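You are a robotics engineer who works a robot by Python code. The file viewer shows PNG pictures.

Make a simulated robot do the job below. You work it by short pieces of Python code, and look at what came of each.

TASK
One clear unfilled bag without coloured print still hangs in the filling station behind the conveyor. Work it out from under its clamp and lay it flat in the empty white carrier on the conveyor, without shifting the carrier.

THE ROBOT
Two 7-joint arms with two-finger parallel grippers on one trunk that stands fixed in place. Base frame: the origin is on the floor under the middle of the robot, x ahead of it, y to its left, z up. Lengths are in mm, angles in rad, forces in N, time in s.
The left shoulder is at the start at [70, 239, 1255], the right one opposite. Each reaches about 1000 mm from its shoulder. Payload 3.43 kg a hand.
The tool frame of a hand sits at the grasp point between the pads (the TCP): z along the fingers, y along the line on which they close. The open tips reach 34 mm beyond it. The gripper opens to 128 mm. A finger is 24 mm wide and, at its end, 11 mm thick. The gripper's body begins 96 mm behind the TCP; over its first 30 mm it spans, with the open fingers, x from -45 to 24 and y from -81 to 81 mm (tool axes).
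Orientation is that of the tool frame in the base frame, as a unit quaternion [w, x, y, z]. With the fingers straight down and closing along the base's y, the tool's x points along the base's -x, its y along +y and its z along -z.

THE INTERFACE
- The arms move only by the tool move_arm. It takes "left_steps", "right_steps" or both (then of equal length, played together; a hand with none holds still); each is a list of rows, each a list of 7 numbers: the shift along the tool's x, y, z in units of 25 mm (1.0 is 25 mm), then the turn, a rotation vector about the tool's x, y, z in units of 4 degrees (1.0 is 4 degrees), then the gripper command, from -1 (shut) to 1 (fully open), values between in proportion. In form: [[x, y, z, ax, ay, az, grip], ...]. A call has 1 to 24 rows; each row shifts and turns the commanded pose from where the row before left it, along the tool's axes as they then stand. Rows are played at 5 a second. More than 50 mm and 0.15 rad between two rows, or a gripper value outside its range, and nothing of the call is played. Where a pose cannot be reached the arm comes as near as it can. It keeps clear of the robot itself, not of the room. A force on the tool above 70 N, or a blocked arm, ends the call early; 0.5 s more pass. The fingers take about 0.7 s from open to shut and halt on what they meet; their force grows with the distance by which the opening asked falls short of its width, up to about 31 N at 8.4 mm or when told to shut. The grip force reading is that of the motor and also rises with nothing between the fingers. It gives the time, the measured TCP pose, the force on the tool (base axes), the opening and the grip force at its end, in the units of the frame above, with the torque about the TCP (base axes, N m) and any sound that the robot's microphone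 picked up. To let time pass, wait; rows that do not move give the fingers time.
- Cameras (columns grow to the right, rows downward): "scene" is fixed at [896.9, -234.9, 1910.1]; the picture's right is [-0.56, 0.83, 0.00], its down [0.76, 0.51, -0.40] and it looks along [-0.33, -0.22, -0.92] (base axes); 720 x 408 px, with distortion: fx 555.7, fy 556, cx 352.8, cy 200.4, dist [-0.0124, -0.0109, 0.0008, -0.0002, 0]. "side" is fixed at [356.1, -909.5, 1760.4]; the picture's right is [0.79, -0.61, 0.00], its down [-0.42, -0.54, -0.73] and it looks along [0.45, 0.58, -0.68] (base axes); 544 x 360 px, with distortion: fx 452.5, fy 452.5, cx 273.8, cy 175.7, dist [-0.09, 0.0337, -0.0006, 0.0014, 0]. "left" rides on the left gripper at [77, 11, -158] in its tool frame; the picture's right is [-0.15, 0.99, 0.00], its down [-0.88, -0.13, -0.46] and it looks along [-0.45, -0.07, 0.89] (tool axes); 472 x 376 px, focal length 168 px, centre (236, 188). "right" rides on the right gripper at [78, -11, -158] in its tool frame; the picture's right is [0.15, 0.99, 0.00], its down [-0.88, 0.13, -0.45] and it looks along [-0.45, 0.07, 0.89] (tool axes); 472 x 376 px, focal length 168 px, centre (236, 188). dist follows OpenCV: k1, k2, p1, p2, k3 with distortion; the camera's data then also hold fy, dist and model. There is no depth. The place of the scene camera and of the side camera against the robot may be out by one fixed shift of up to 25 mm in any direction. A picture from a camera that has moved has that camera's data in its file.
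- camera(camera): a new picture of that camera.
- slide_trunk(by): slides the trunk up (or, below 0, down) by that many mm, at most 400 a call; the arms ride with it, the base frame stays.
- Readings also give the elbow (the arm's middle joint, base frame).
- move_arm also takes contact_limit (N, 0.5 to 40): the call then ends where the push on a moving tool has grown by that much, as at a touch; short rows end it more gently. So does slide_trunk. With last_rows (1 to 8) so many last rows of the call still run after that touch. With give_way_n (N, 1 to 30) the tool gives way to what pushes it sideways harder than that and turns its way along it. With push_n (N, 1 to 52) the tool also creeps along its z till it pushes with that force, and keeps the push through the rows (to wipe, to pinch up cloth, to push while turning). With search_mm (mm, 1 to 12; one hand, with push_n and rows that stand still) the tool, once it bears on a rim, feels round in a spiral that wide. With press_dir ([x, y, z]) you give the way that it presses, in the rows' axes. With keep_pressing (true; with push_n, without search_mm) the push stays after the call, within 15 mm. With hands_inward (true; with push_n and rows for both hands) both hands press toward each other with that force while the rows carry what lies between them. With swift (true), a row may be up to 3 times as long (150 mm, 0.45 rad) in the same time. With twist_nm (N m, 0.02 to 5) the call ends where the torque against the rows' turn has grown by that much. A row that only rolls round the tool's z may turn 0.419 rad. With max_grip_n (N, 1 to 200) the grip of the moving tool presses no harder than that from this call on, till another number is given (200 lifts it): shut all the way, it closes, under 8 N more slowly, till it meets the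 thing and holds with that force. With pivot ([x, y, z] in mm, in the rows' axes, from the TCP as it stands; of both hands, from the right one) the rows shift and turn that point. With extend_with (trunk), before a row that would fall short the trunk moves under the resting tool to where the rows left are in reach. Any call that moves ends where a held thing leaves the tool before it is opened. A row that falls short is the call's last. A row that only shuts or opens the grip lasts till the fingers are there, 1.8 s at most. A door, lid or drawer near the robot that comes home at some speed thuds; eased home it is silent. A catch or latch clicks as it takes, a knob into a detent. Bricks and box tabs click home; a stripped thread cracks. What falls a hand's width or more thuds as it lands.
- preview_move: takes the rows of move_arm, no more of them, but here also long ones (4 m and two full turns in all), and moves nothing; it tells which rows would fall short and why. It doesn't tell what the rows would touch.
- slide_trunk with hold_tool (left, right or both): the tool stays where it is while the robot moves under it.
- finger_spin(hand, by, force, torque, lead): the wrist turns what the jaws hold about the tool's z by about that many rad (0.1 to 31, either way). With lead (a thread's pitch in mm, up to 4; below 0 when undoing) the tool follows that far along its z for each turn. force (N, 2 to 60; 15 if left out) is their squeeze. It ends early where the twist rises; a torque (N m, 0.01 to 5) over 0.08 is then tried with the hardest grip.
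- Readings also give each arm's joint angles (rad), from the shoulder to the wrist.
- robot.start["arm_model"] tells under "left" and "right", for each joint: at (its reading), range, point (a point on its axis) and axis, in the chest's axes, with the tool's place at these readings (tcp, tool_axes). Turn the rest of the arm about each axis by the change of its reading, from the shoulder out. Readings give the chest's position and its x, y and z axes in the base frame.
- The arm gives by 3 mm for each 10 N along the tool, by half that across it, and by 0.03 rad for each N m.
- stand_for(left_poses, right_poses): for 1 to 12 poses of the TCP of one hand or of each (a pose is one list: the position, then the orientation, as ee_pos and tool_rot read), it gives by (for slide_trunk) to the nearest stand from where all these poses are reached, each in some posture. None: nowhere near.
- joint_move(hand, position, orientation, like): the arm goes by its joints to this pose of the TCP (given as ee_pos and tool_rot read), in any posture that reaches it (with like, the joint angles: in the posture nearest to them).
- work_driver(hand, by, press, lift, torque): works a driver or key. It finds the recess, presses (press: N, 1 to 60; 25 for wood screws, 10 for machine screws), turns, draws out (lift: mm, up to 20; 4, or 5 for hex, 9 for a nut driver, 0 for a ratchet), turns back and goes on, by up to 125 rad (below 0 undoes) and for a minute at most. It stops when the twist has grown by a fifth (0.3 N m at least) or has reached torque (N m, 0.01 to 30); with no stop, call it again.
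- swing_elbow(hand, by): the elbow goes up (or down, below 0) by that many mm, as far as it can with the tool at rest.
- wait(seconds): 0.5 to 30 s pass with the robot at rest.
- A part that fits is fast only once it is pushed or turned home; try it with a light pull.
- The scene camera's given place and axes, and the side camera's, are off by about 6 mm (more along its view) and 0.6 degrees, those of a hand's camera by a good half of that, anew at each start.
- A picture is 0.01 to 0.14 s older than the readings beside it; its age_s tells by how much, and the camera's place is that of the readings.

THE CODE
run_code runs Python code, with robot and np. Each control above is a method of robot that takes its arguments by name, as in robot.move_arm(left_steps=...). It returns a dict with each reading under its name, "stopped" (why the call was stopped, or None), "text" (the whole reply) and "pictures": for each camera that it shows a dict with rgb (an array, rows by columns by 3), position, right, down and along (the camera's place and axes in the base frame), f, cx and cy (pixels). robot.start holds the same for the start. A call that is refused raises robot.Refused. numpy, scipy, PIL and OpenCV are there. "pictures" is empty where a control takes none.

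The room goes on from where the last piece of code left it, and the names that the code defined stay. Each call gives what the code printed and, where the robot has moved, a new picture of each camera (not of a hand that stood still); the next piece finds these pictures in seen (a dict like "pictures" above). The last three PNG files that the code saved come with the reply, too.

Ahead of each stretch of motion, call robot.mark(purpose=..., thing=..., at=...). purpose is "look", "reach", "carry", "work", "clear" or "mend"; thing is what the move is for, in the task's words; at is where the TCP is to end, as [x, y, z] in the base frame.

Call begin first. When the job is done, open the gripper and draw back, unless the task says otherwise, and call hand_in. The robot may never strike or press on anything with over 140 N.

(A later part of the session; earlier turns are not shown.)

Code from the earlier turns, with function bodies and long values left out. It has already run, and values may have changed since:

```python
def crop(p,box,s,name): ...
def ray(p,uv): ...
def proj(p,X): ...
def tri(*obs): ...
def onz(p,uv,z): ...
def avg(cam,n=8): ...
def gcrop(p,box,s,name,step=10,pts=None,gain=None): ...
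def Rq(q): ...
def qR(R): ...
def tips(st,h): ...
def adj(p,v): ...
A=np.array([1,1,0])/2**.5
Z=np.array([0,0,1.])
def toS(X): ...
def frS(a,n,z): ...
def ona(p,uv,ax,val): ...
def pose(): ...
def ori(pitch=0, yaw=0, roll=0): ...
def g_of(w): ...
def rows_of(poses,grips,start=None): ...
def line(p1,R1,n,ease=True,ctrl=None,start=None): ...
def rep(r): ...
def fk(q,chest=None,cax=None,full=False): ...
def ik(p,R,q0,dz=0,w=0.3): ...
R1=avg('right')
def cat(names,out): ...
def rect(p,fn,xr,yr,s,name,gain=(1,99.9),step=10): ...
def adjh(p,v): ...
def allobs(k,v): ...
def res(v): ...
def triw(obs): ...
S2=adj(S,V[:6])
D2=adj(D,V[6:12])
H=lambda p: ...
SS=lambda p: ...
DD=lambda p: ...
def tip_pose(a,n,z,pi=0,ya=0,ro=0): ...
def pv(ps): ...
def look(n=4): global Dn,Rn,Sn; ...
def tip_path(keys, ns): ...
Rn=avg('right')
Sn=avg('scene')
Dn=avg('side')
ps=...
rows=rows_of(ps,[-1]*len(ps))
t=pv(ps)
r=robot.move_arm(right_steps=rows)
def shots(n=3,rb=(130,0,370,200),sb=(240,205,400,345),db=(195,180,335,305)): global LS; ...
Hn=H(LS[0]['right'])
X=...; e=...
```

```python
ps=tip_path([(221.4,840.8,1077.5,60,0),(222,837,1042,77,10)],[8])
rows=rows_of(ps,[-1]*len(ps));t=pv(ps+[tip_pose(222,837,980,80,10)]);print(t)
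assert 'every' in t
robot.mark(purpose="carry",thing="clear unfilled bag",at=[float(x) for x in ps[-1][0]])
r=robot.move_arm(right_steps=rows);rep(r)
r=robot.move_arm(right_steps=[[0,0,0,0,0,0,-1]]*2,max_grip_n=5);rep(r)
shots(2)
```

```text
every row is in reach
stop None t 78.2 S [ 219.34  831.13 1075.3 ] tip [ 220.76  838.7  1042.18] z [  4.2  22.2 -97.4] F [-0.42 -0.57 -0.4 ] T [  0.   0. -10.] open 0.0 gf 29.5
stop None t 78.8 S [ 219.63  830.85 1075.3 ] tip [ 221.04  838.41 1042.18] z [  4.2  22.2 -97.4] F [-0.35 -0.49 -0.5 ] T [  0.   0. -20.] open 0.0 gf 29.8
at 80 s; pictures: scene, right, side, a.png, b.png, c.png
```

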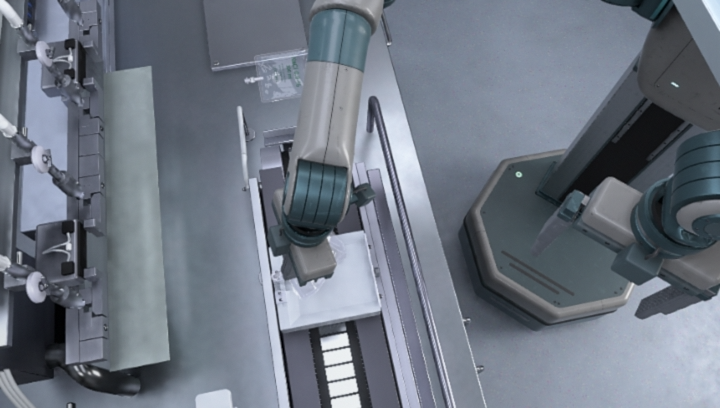

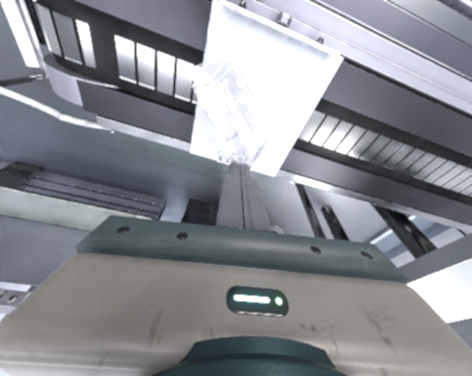

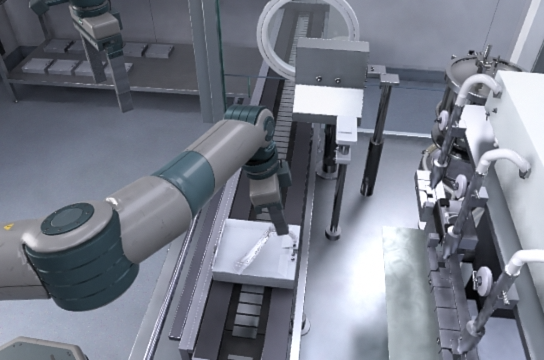

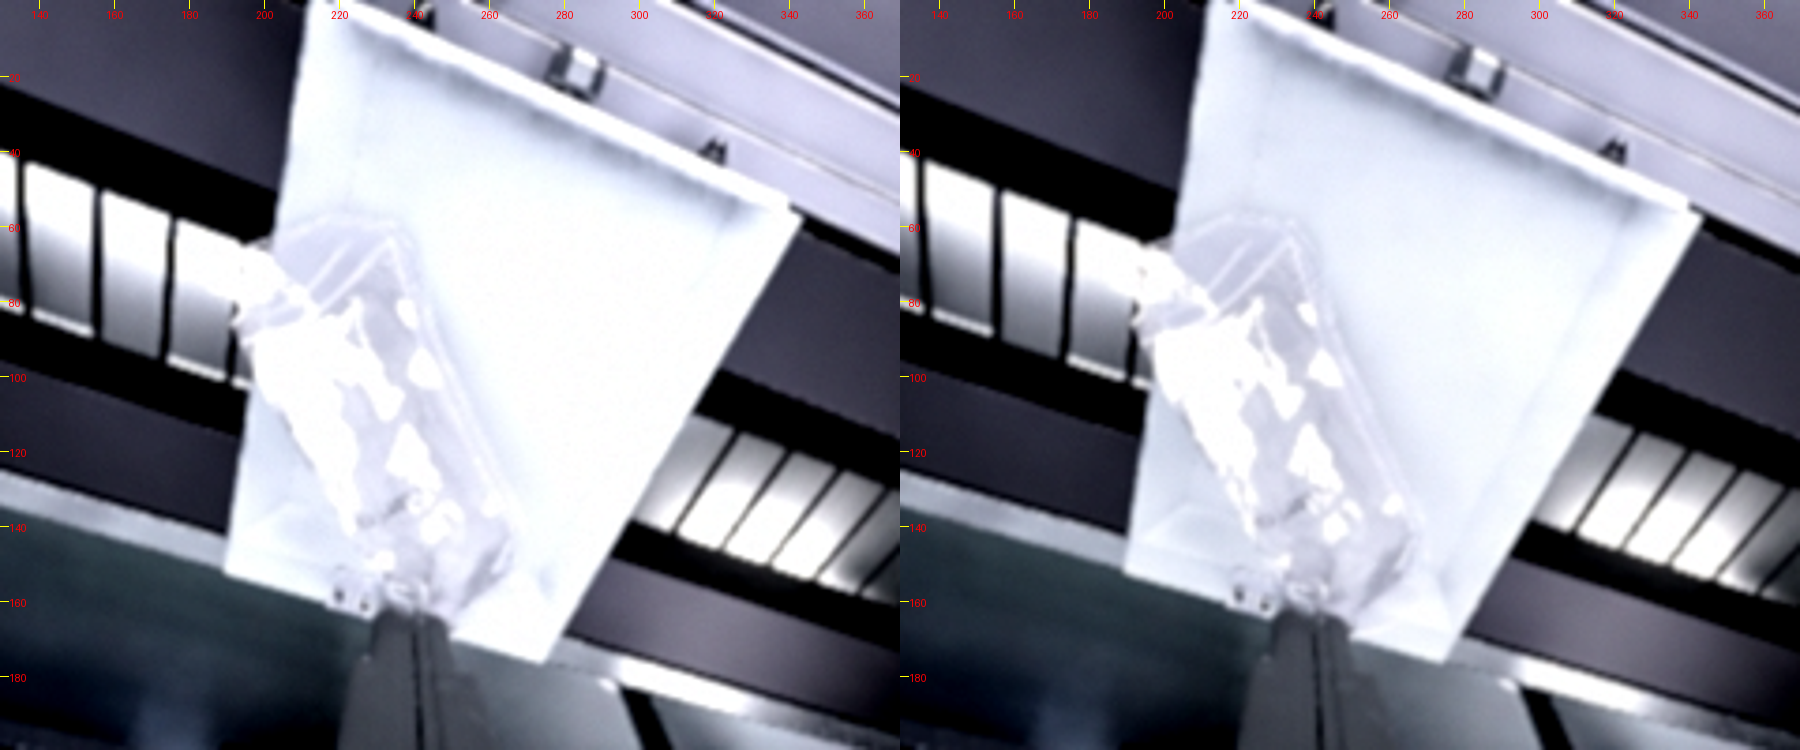

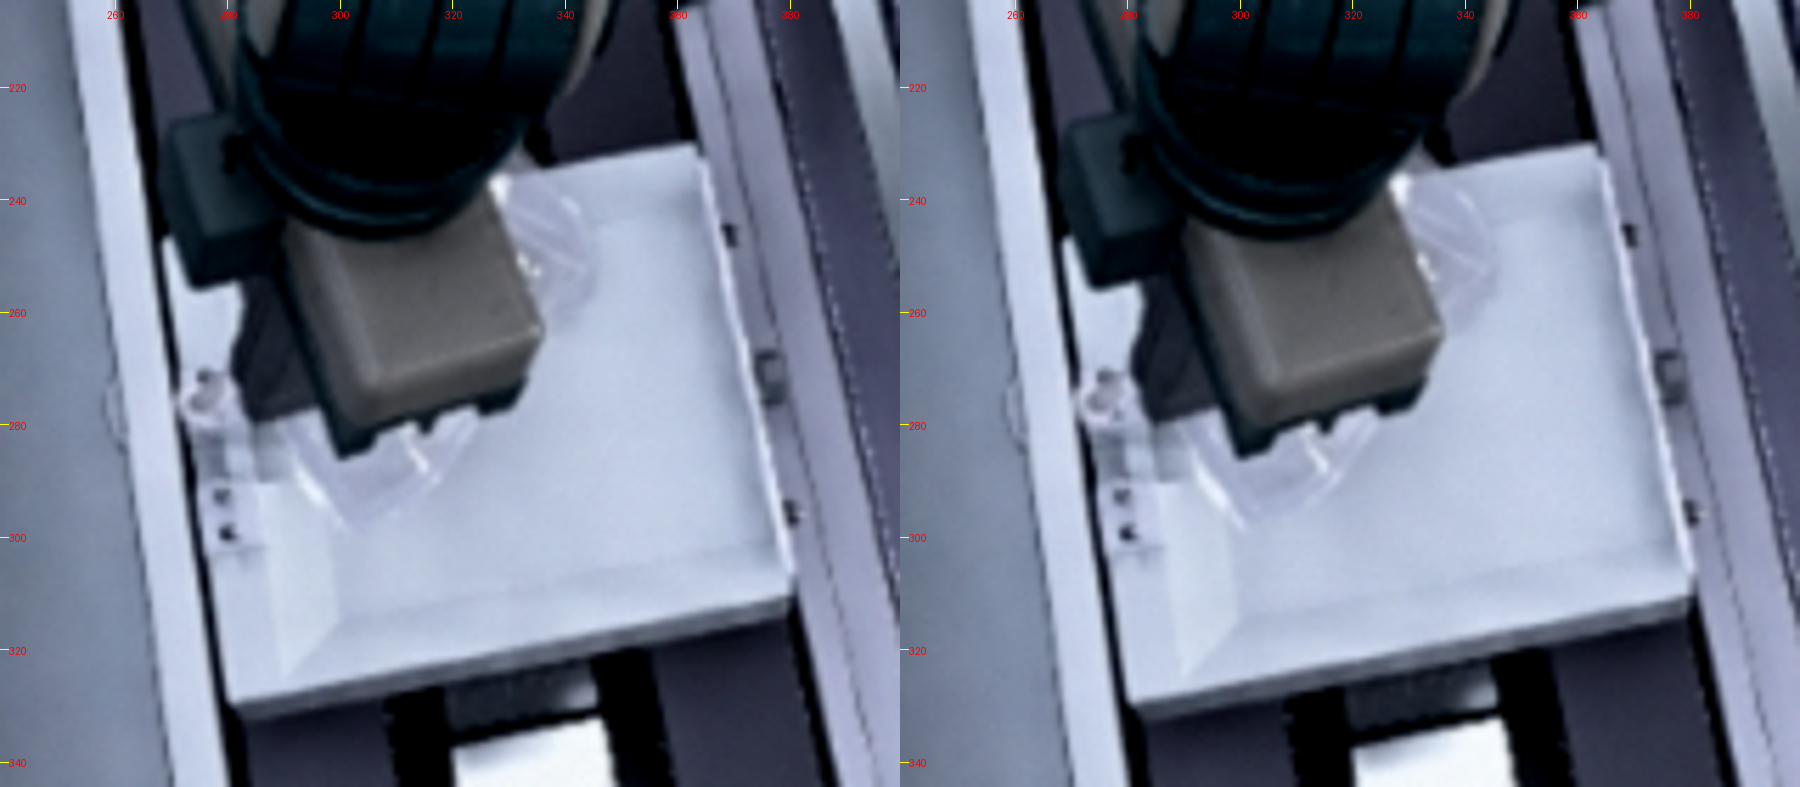

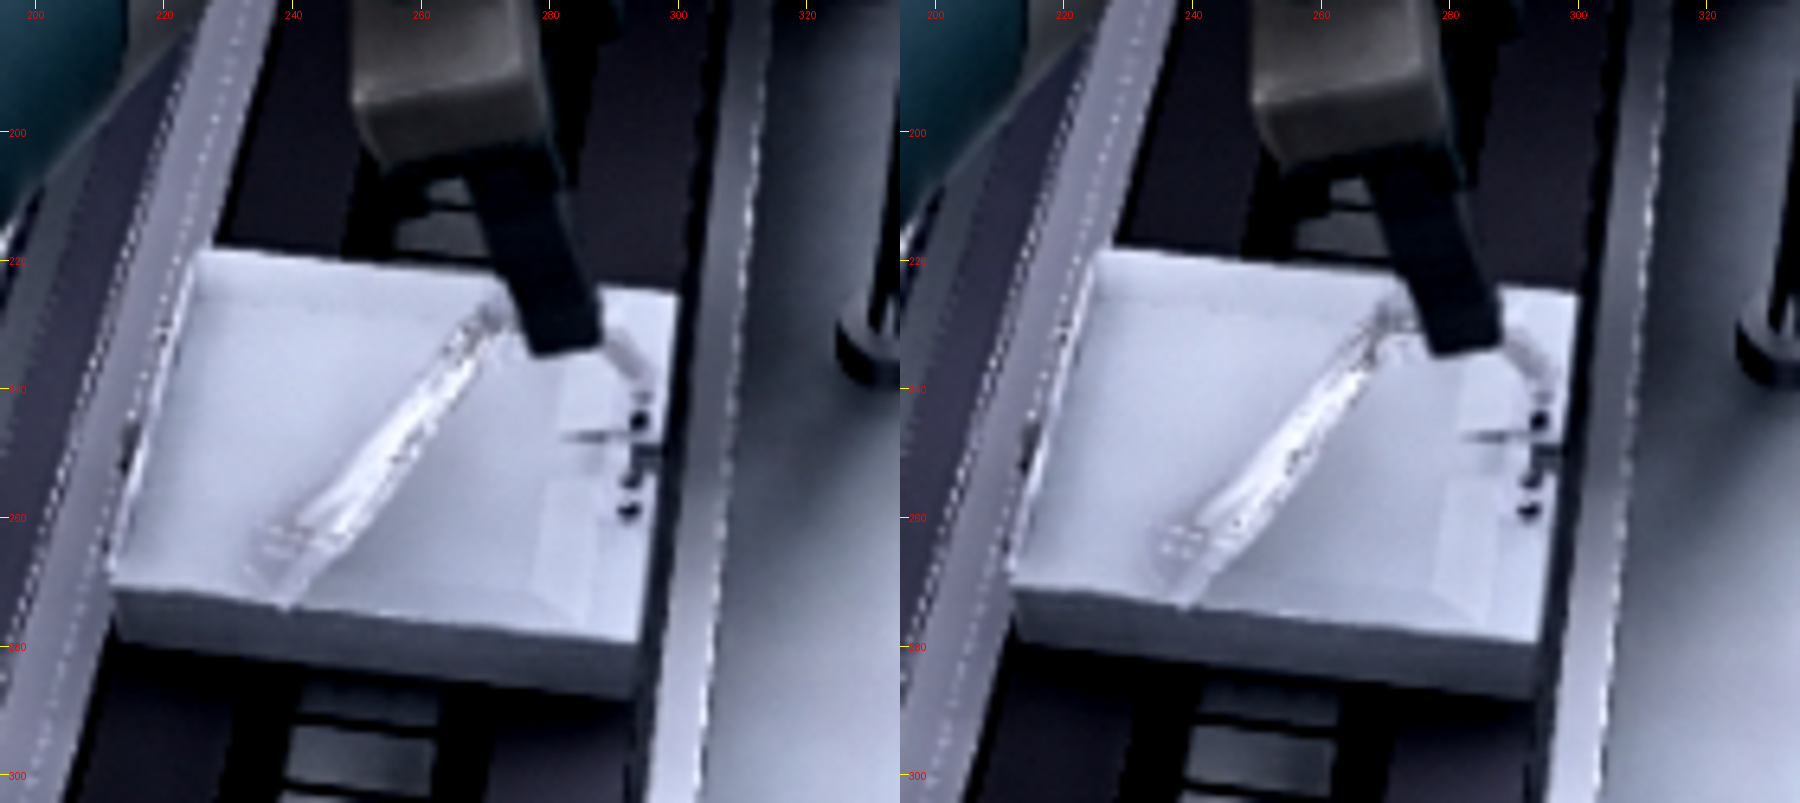

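```python
Hn=H(LS[0]['right'])
for nm,ob in {'spine end':[(Hn,(192,66)),(D2,(239,274))],'low far':[(Hn,(237,60)),(S2,(345.5,252))],'low near':[(Hn,(267,146)),(S2,(302,299))],'text':[(Hn,(226,139)),(D2,(268,236))],'port':[(S2,(276,276)),(D2,(294.5,240))]}.items():
    X,e=triw(ob);print(nm,toS(X),e,proj(S2,X),proj(D2,X))
print(r['text'])
Rn=avg('right',4);Dn=avg('side',4)
gcrop(Rn,(180,45,290,185),8,'a.png',gain=(25,100));gcrop(Dn,(220,210,305,285),12,'b.png',gain=(25,100))
```

```text
spine end [142.11 758.02 987.07] [array([0.2, 1.2]), array([-1.1,  0.3])] [[330.42 229.98]] [[237.9  274.28]]
low far [186.88 738.19 984.81] [array([-0.5,  0.8]), array([0.8, 0.2])] [[346.34 252.18]] [[232.5  256.19]]
low near [256.75 822.5  986.3 ] [array([-2.3,  1.7]), array([2.7, 1.3])] [[304.75 300.33]] [[276.71 234.24]]
text [ 198.48  805.05 1039.3 ] [array([0.7, 2.4]), array([-3.3,  2.4])] [[307.32 255.91]] [[264.71 238.43]]
port [ 216.7   862.18 1021.17] [array([-0.7,  0.2]), array([-0.8,  0. ])] [[275.34 276.2 ]] [[293.66 240.03]]
clock: 78.8
left_ee_pos: [587.7, -77.7, 1283.7]
left_tool_rot: [-0.001, -0.001, 1.0, 0.0]
left_ft_force: [-0.1, 1.3, 0.0]
left_mean force: [-0.08, -0.37, -0.14]
left_wrist_torque: [0.01, 0.01, 0.01]
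left_opening: 128.1
left_gripper_force: 0.1
left_joint angles: [2.002, 0.051, -1.484, 1.272, -1.187, 1.791, -1.857]
left_elbow: [459.1, 227.7, 1435.9]
right_ee_pos: [742.8, -432.2, 1075.3]
right_tool_rot: [0.109, 0.3, 0.947, -0.033]
right_ft_force: [-0.6, 0.1, -0.5]
right_mean force: [0.31, -0.35, -0.04]
right_wrist_torque: [0.0, 0.0, -0.02]
right_opening: 0.0
right_gripper_force: 29.8
right_joint angles: [1.897, 0.789, -2.005, 1.328, -1.51, 1.33, -2.016]
right_elbow: [381.1, -521.2, 1347.8]
right joints allow a turn about the tool's z of: [5.061, -0.873]
trunk travel left (down, up): [-735.0, 205.0]
chest position: [6.3, -1.6, 1255.3]
chest axes: [[1.0, 0.0, -0.0047], [0.0, 1.0, 0.0017], [0.0047, -0.0017, 1.0]]
at 85 s; pictures: a.png, b.png
```

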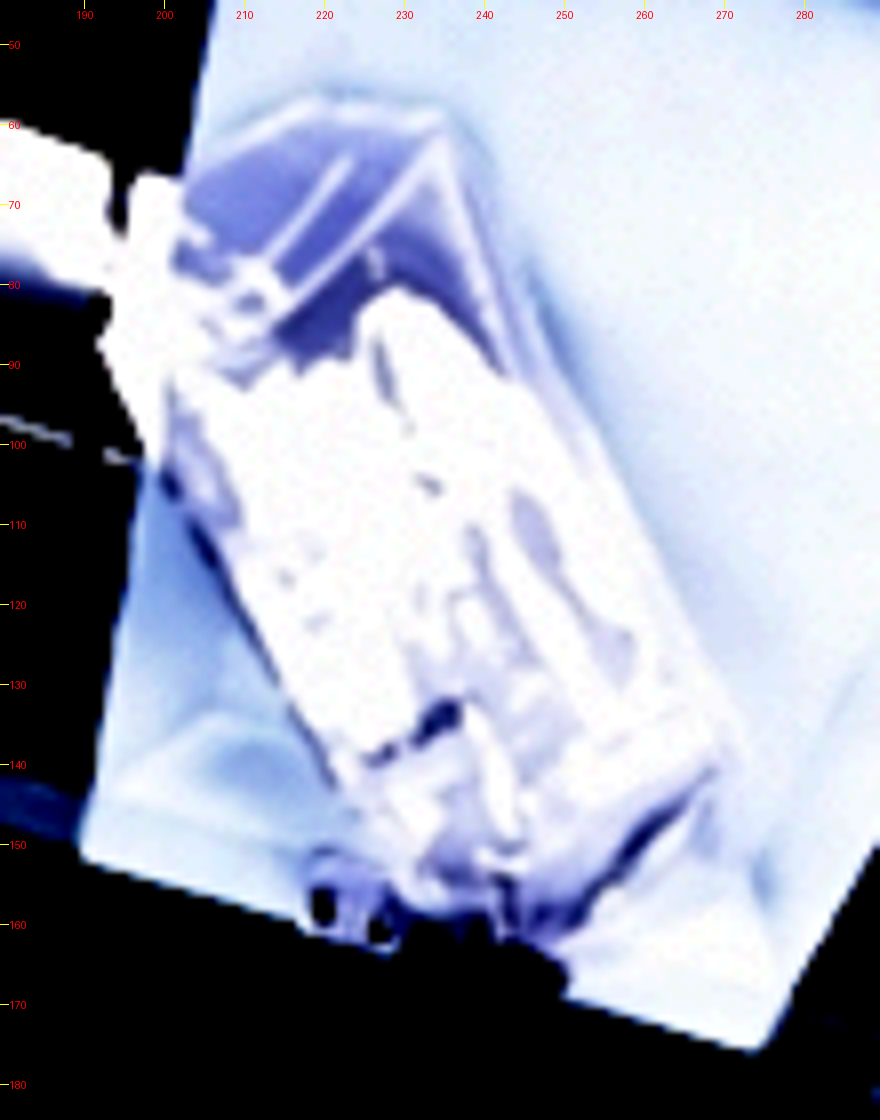

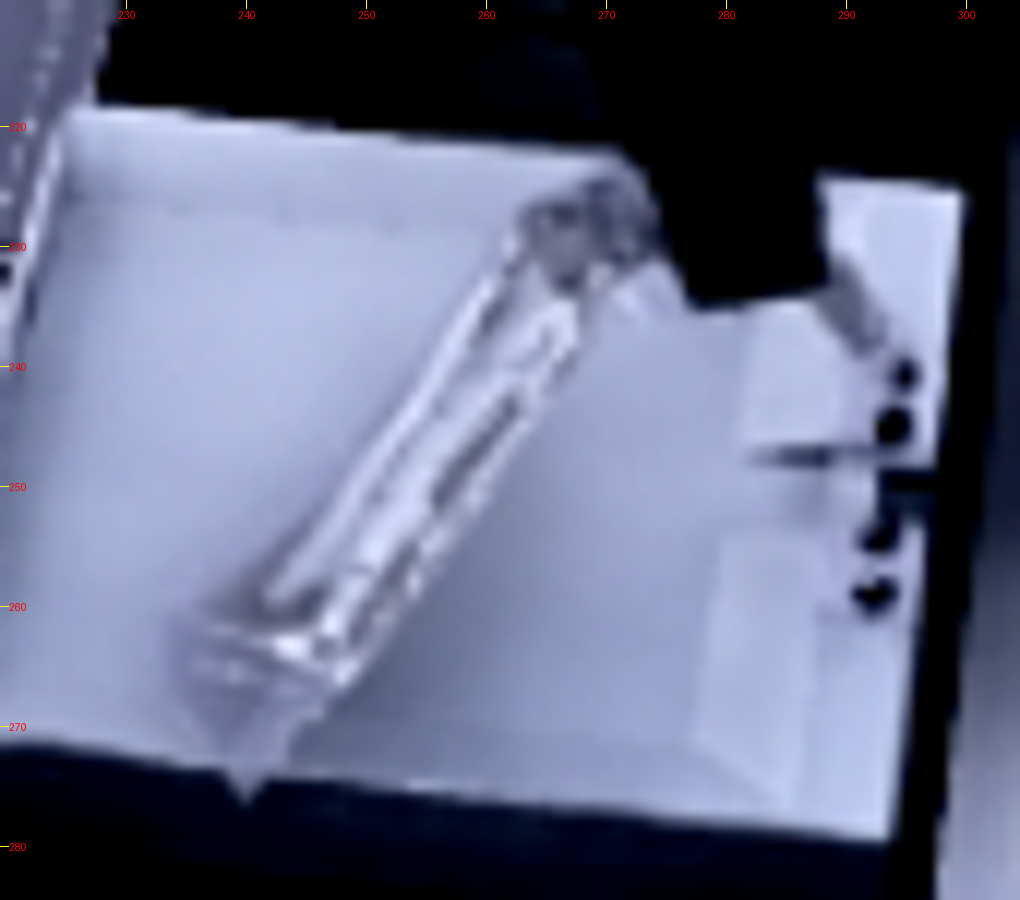

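```python
ps=tip_path([(221,838.4,1042.2,77,10.6),(222,836,1074,60,3)],[7])
rows=rows_of(ps,[-1]*len(ps))
robot.mark(purpose="mend",thing="clear unfilled bag",at=[float(x) for x in ps[-1][0]])
r=robot.move_arm(right_steps=rows);rep(r)
shots(2)
```

```text
stop None t 87.1 S [ 222.1   817.91 1104.  ] tip [ 223.09  834.94 1074.59] z [  2.9  50.1 -86.5] F [ 0.92 -0.49 -0.2 ] T [-7. -7. 30.] open 0.0 gf 29.9
at 88 s; pictures: scene, right, side, a.png, b.png, c.png
```

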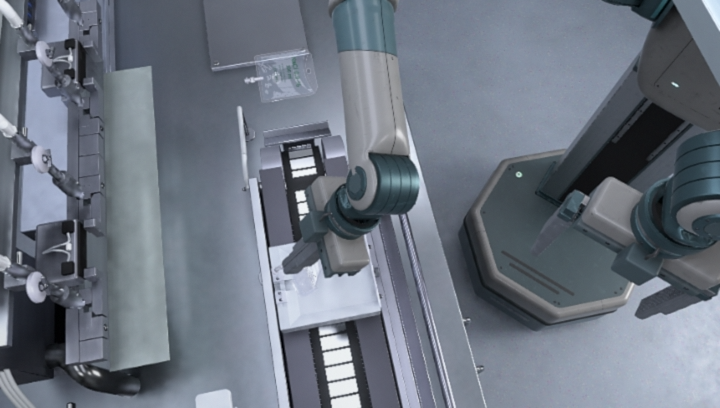

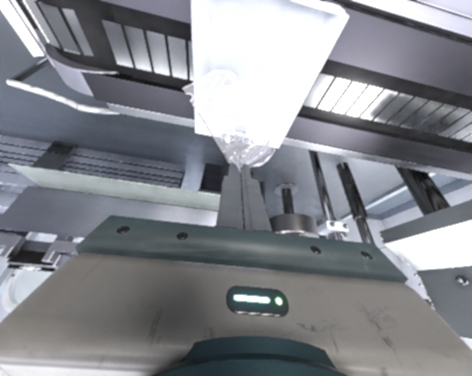

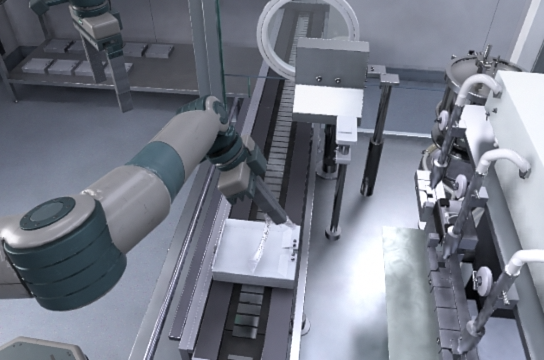

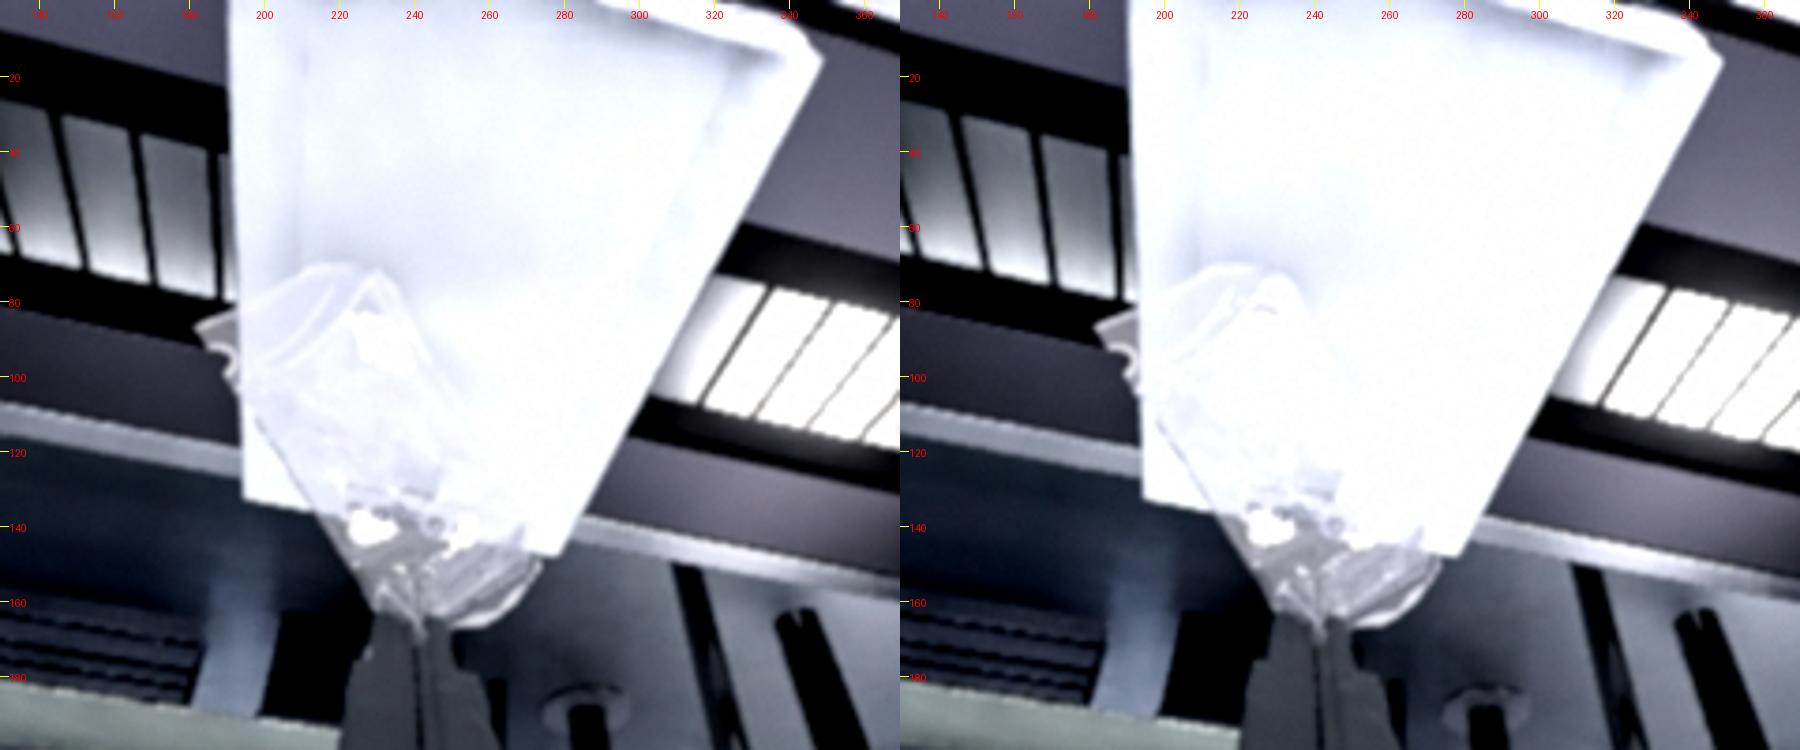

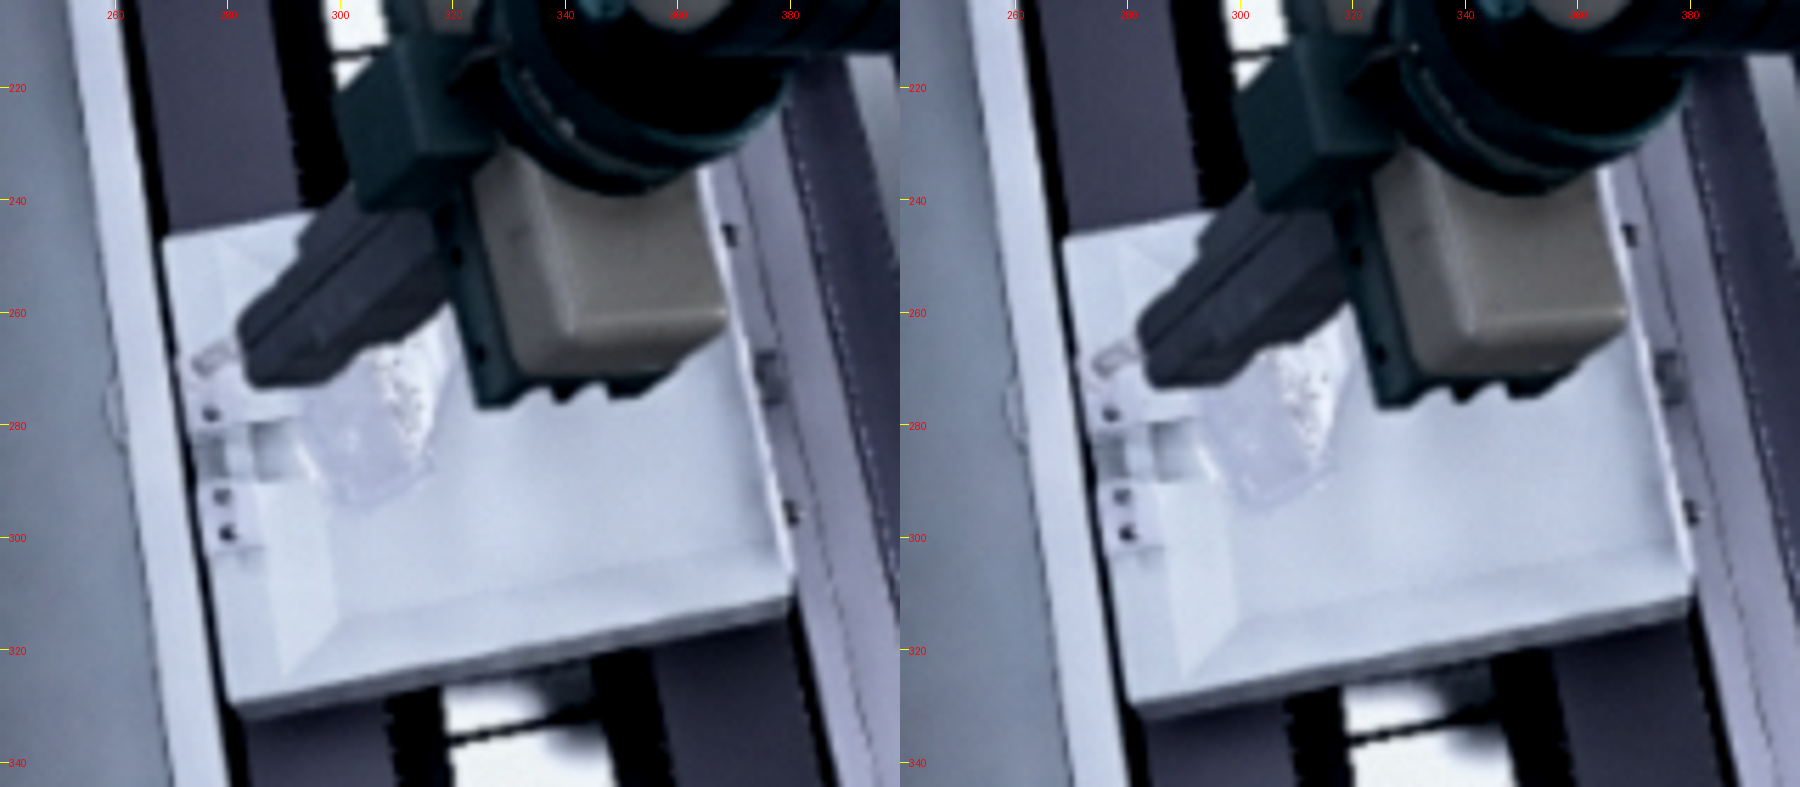

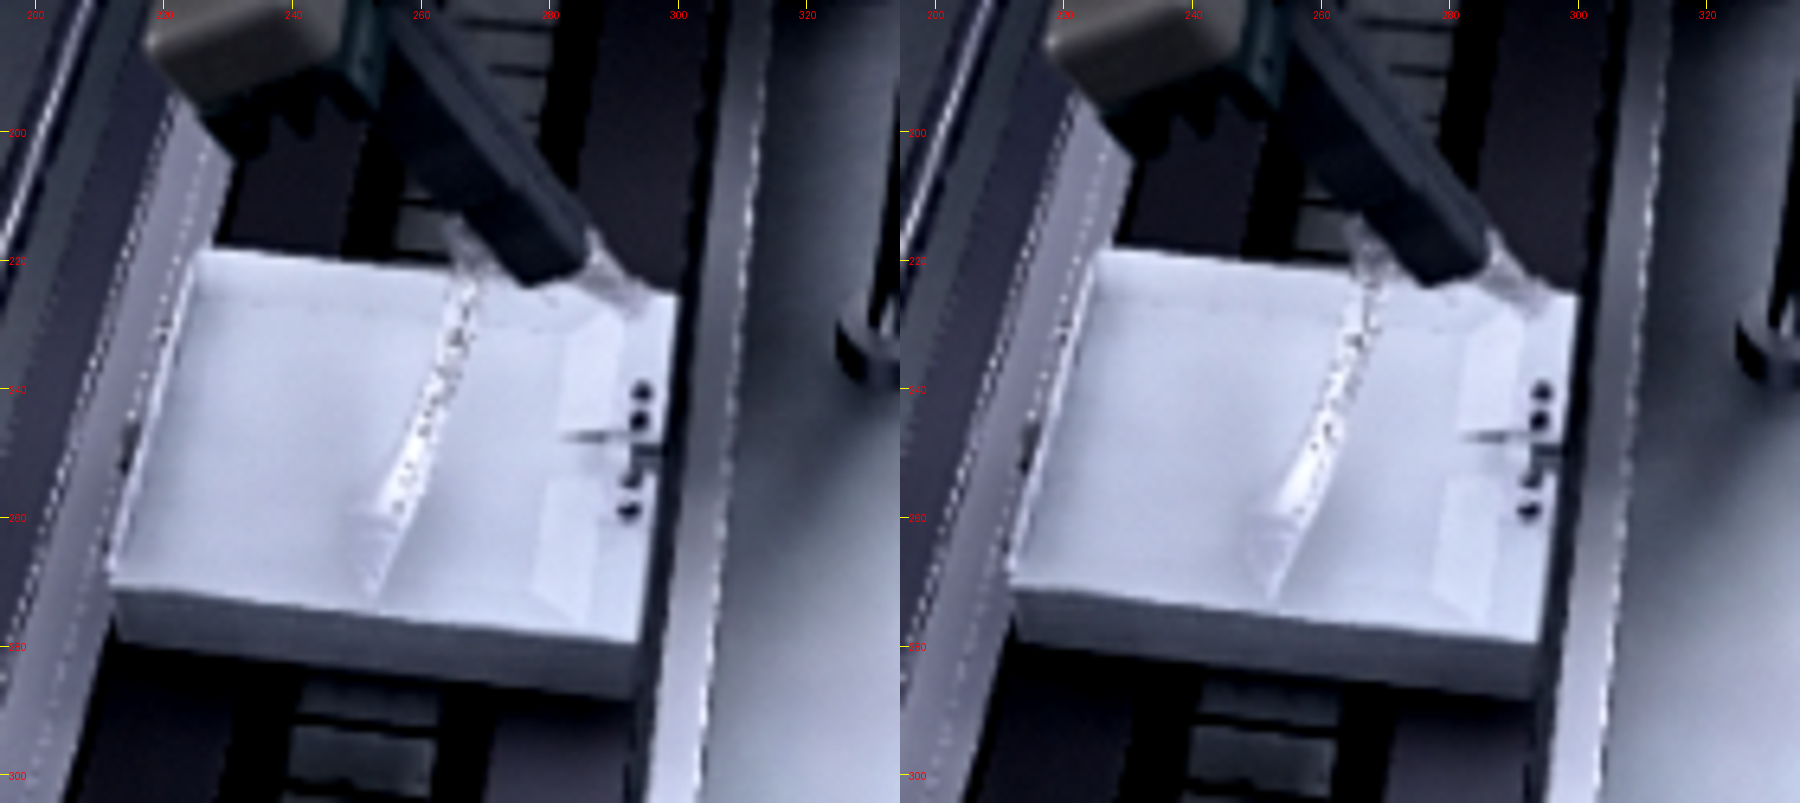

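```python
ps=tip_path([(223.1,834.9,1074.6,60,3.3),(224,830,1106,48,0)],[6])
rows=rows_of(ps,[-1]*len(ps))
robot.mark(purpose="mend",thing="clear unfilled bag",at=[float(x) for x in ps[-1][0]])
r=robot.move_arm(right_steps=rows);rep(r)
shots(2)
```

```text
stop None t 90.0 S [ 224.86  808.08 1130.2 ] tip [ 224.81  830.67 1104.79] z [ -0.1  66.4 -74.7] F [ 0.21 -0.07 -0.3 ] T [ 7.  7. 10.] open 0.0 gf 29.8
at 91 s; pictures: scene, right, side, a.png, b.png, c.png
```

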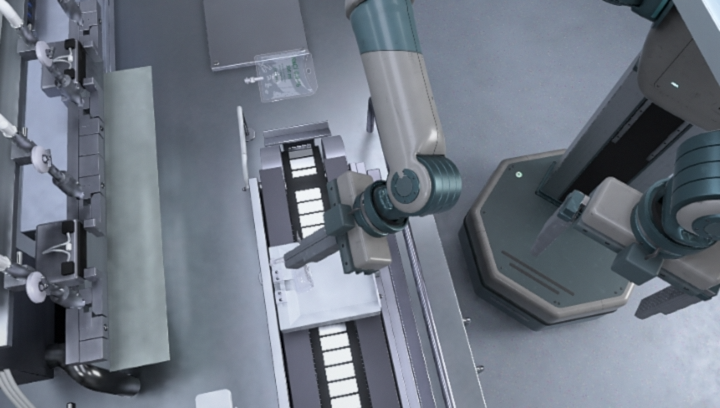

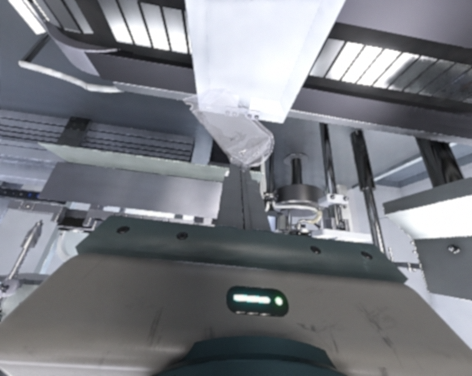

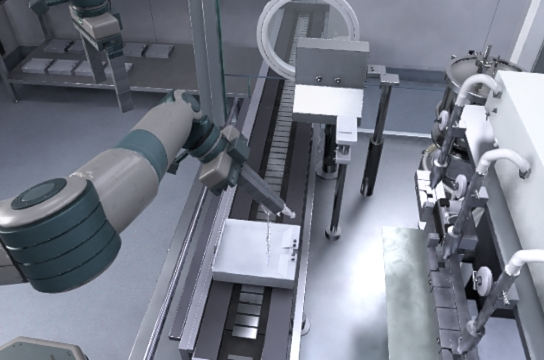

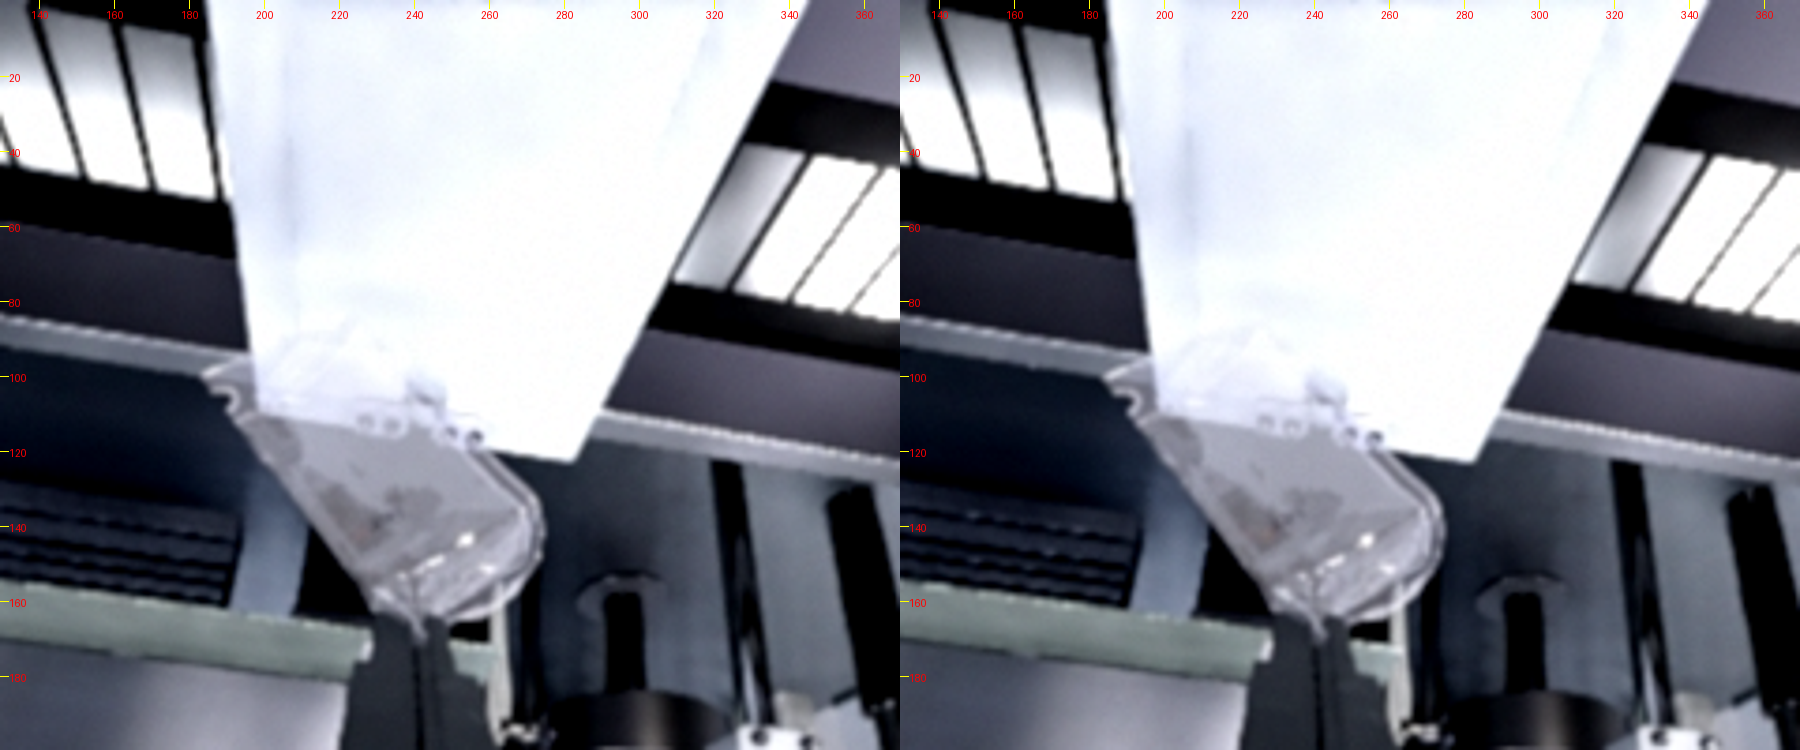

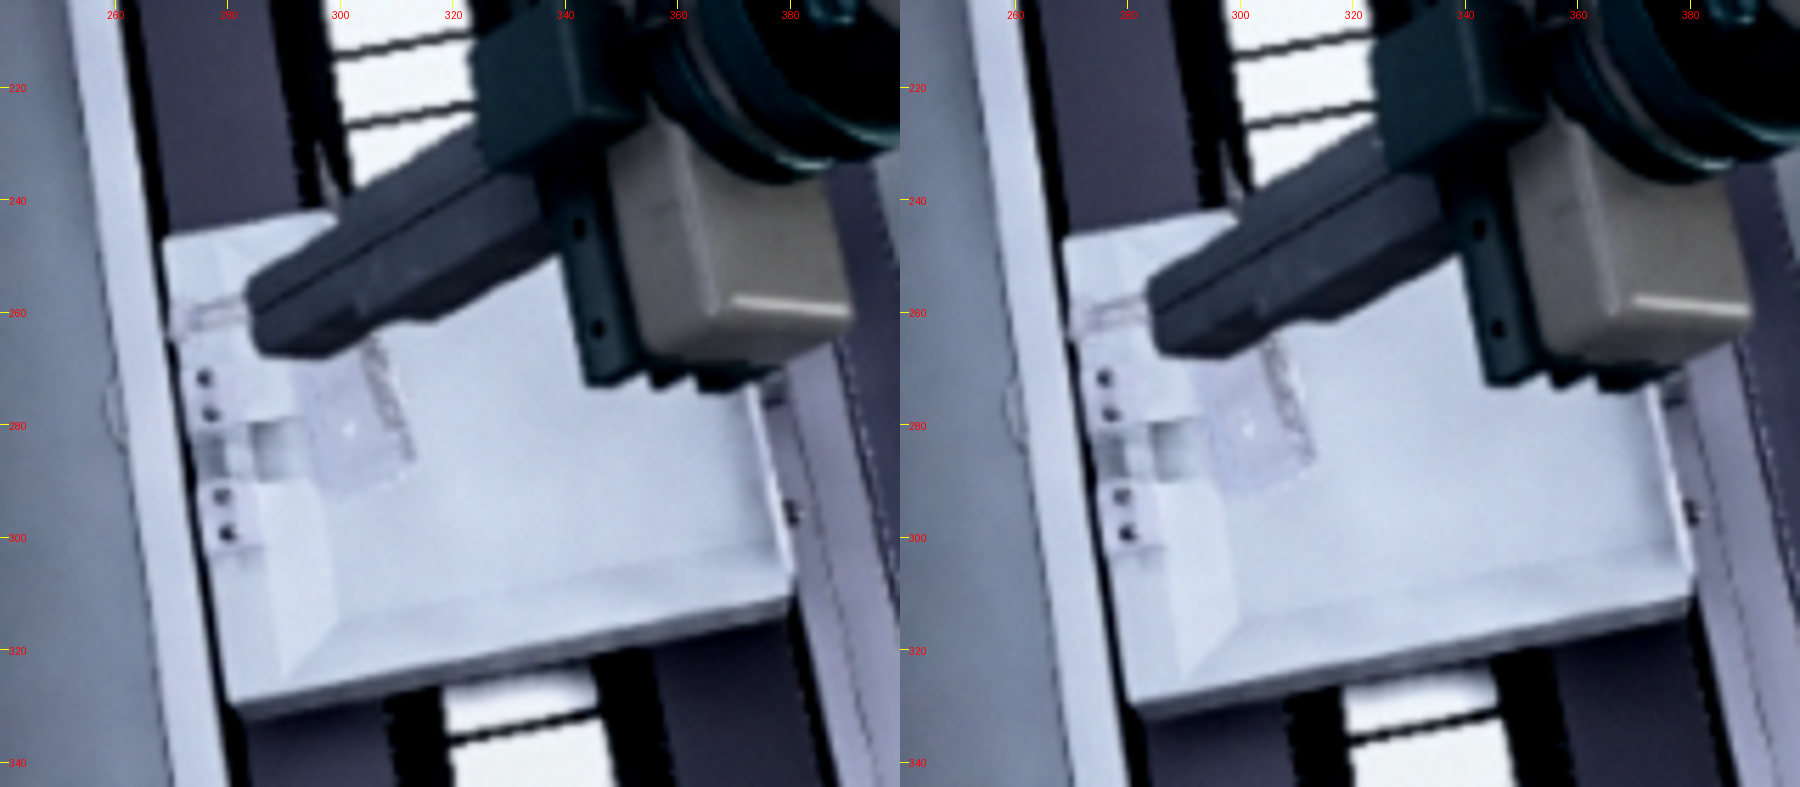

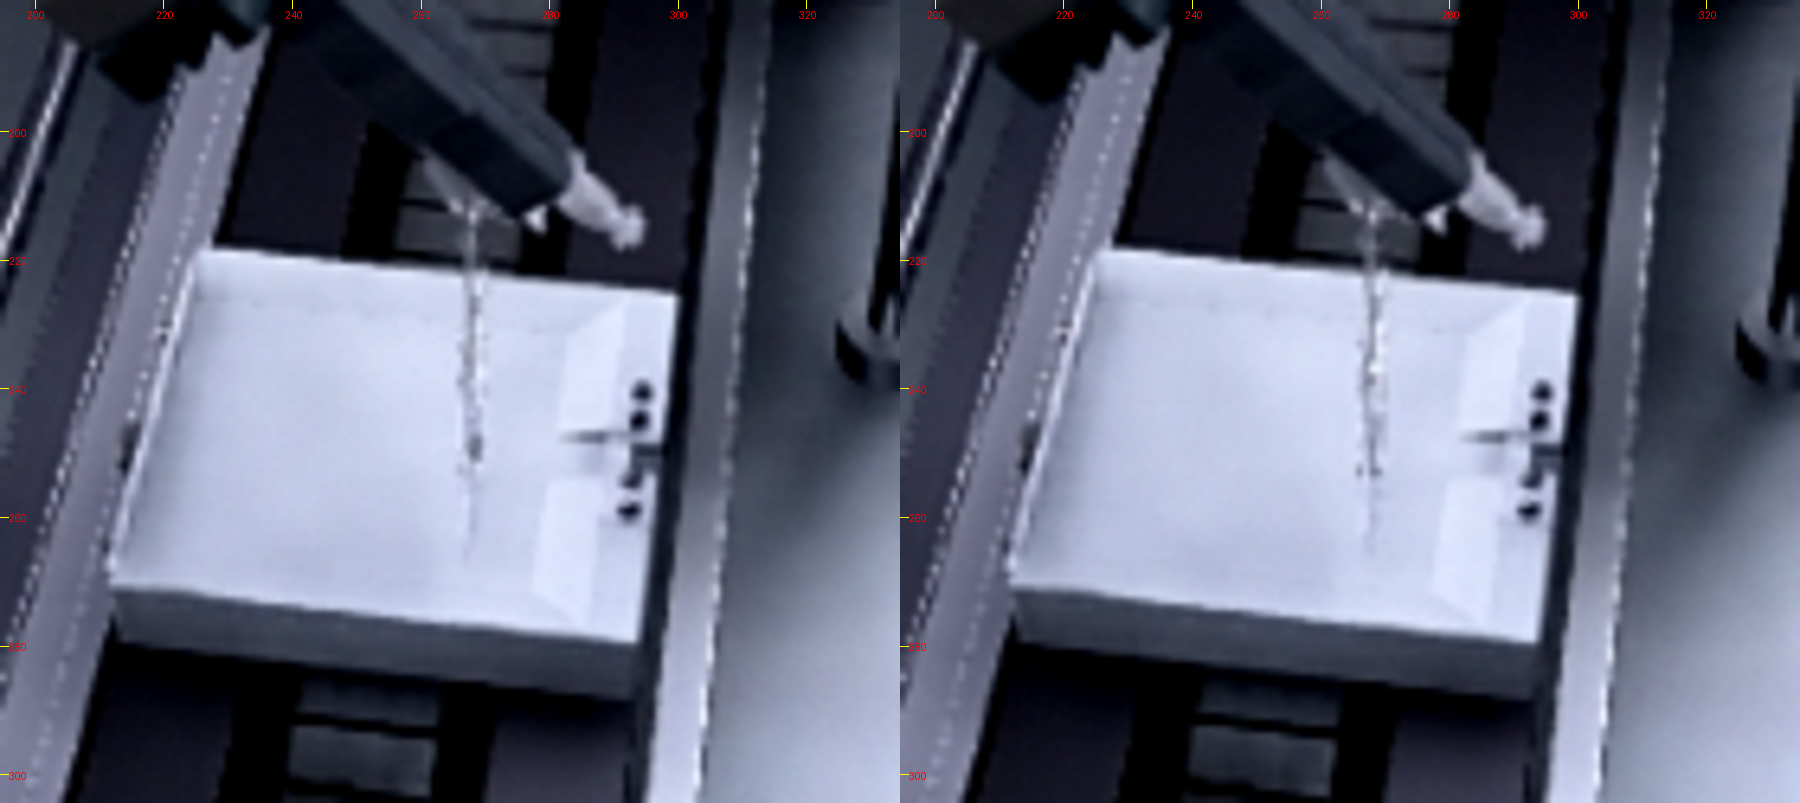

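```python
Rn=avg('right',6);Sn=avg('scene',6);Dn=avg('side',6)
gcrop(Rn,(175,75,290,185),10,'a.png',gain=(10,100));gcrop(Sn,(255,225,325,305),13,'b.png',gain=(20,100));gcrop(Dn,(245,190,310,275),13,'c.png',gain=(3,100))
Hn=H(Rn)
for nm,ob in {'spine end':[(Hn,(183,100)),(D2,(267.5,267)),(S2,(296.5,229.5))],'kink':[(Hn,(272,134)),(S2,(313,286))],'corner':[(Hn,(269,156)),(S2,(298,293))],'port':[(S2,(271,261.5)),(D2,(292.5,215))]}.items():
    X,e=triw(ob);print(nm,toS(X),e,proj(S2,X),proj(D2,X),proj(Hn,X))
try:
    import mujoco;print('mj')
except Exception as ex:print('no mujoco')
```

```text
spine end [ 142.6   816.2  1019.44] [array([0.4, 0.7]), array([-1. ,  0.6]), array([-0.3,  0.2])] [[296.21 229.74]] [[266.48 267.6 ]] [[183.39 100.73]]
kink [ 257.15  803.43 1062.69] [array([-0.8,  0.3]), array([0.6, 0.7])] [[313.55 286.73]] [[267.8  209.18]] [[271.24 134.27]]
corner [ 263.73  828.87 1075.49] [array([ 1.2, -0.4]), array([-0.7, -1.1])] [[297.28 291.9 ]] [[280.5  203.74]] [[270.16 155.64]]
port [ 215.73  858.8  1097.51] [array([ 0.5, -0.1]), array([0.7, 0. ])] [[271.52 261.37]] [[293.16 215.02]] [[230.11 175.62]]
mj
at 98 s; pictures: a.png, b.png, c.png
```

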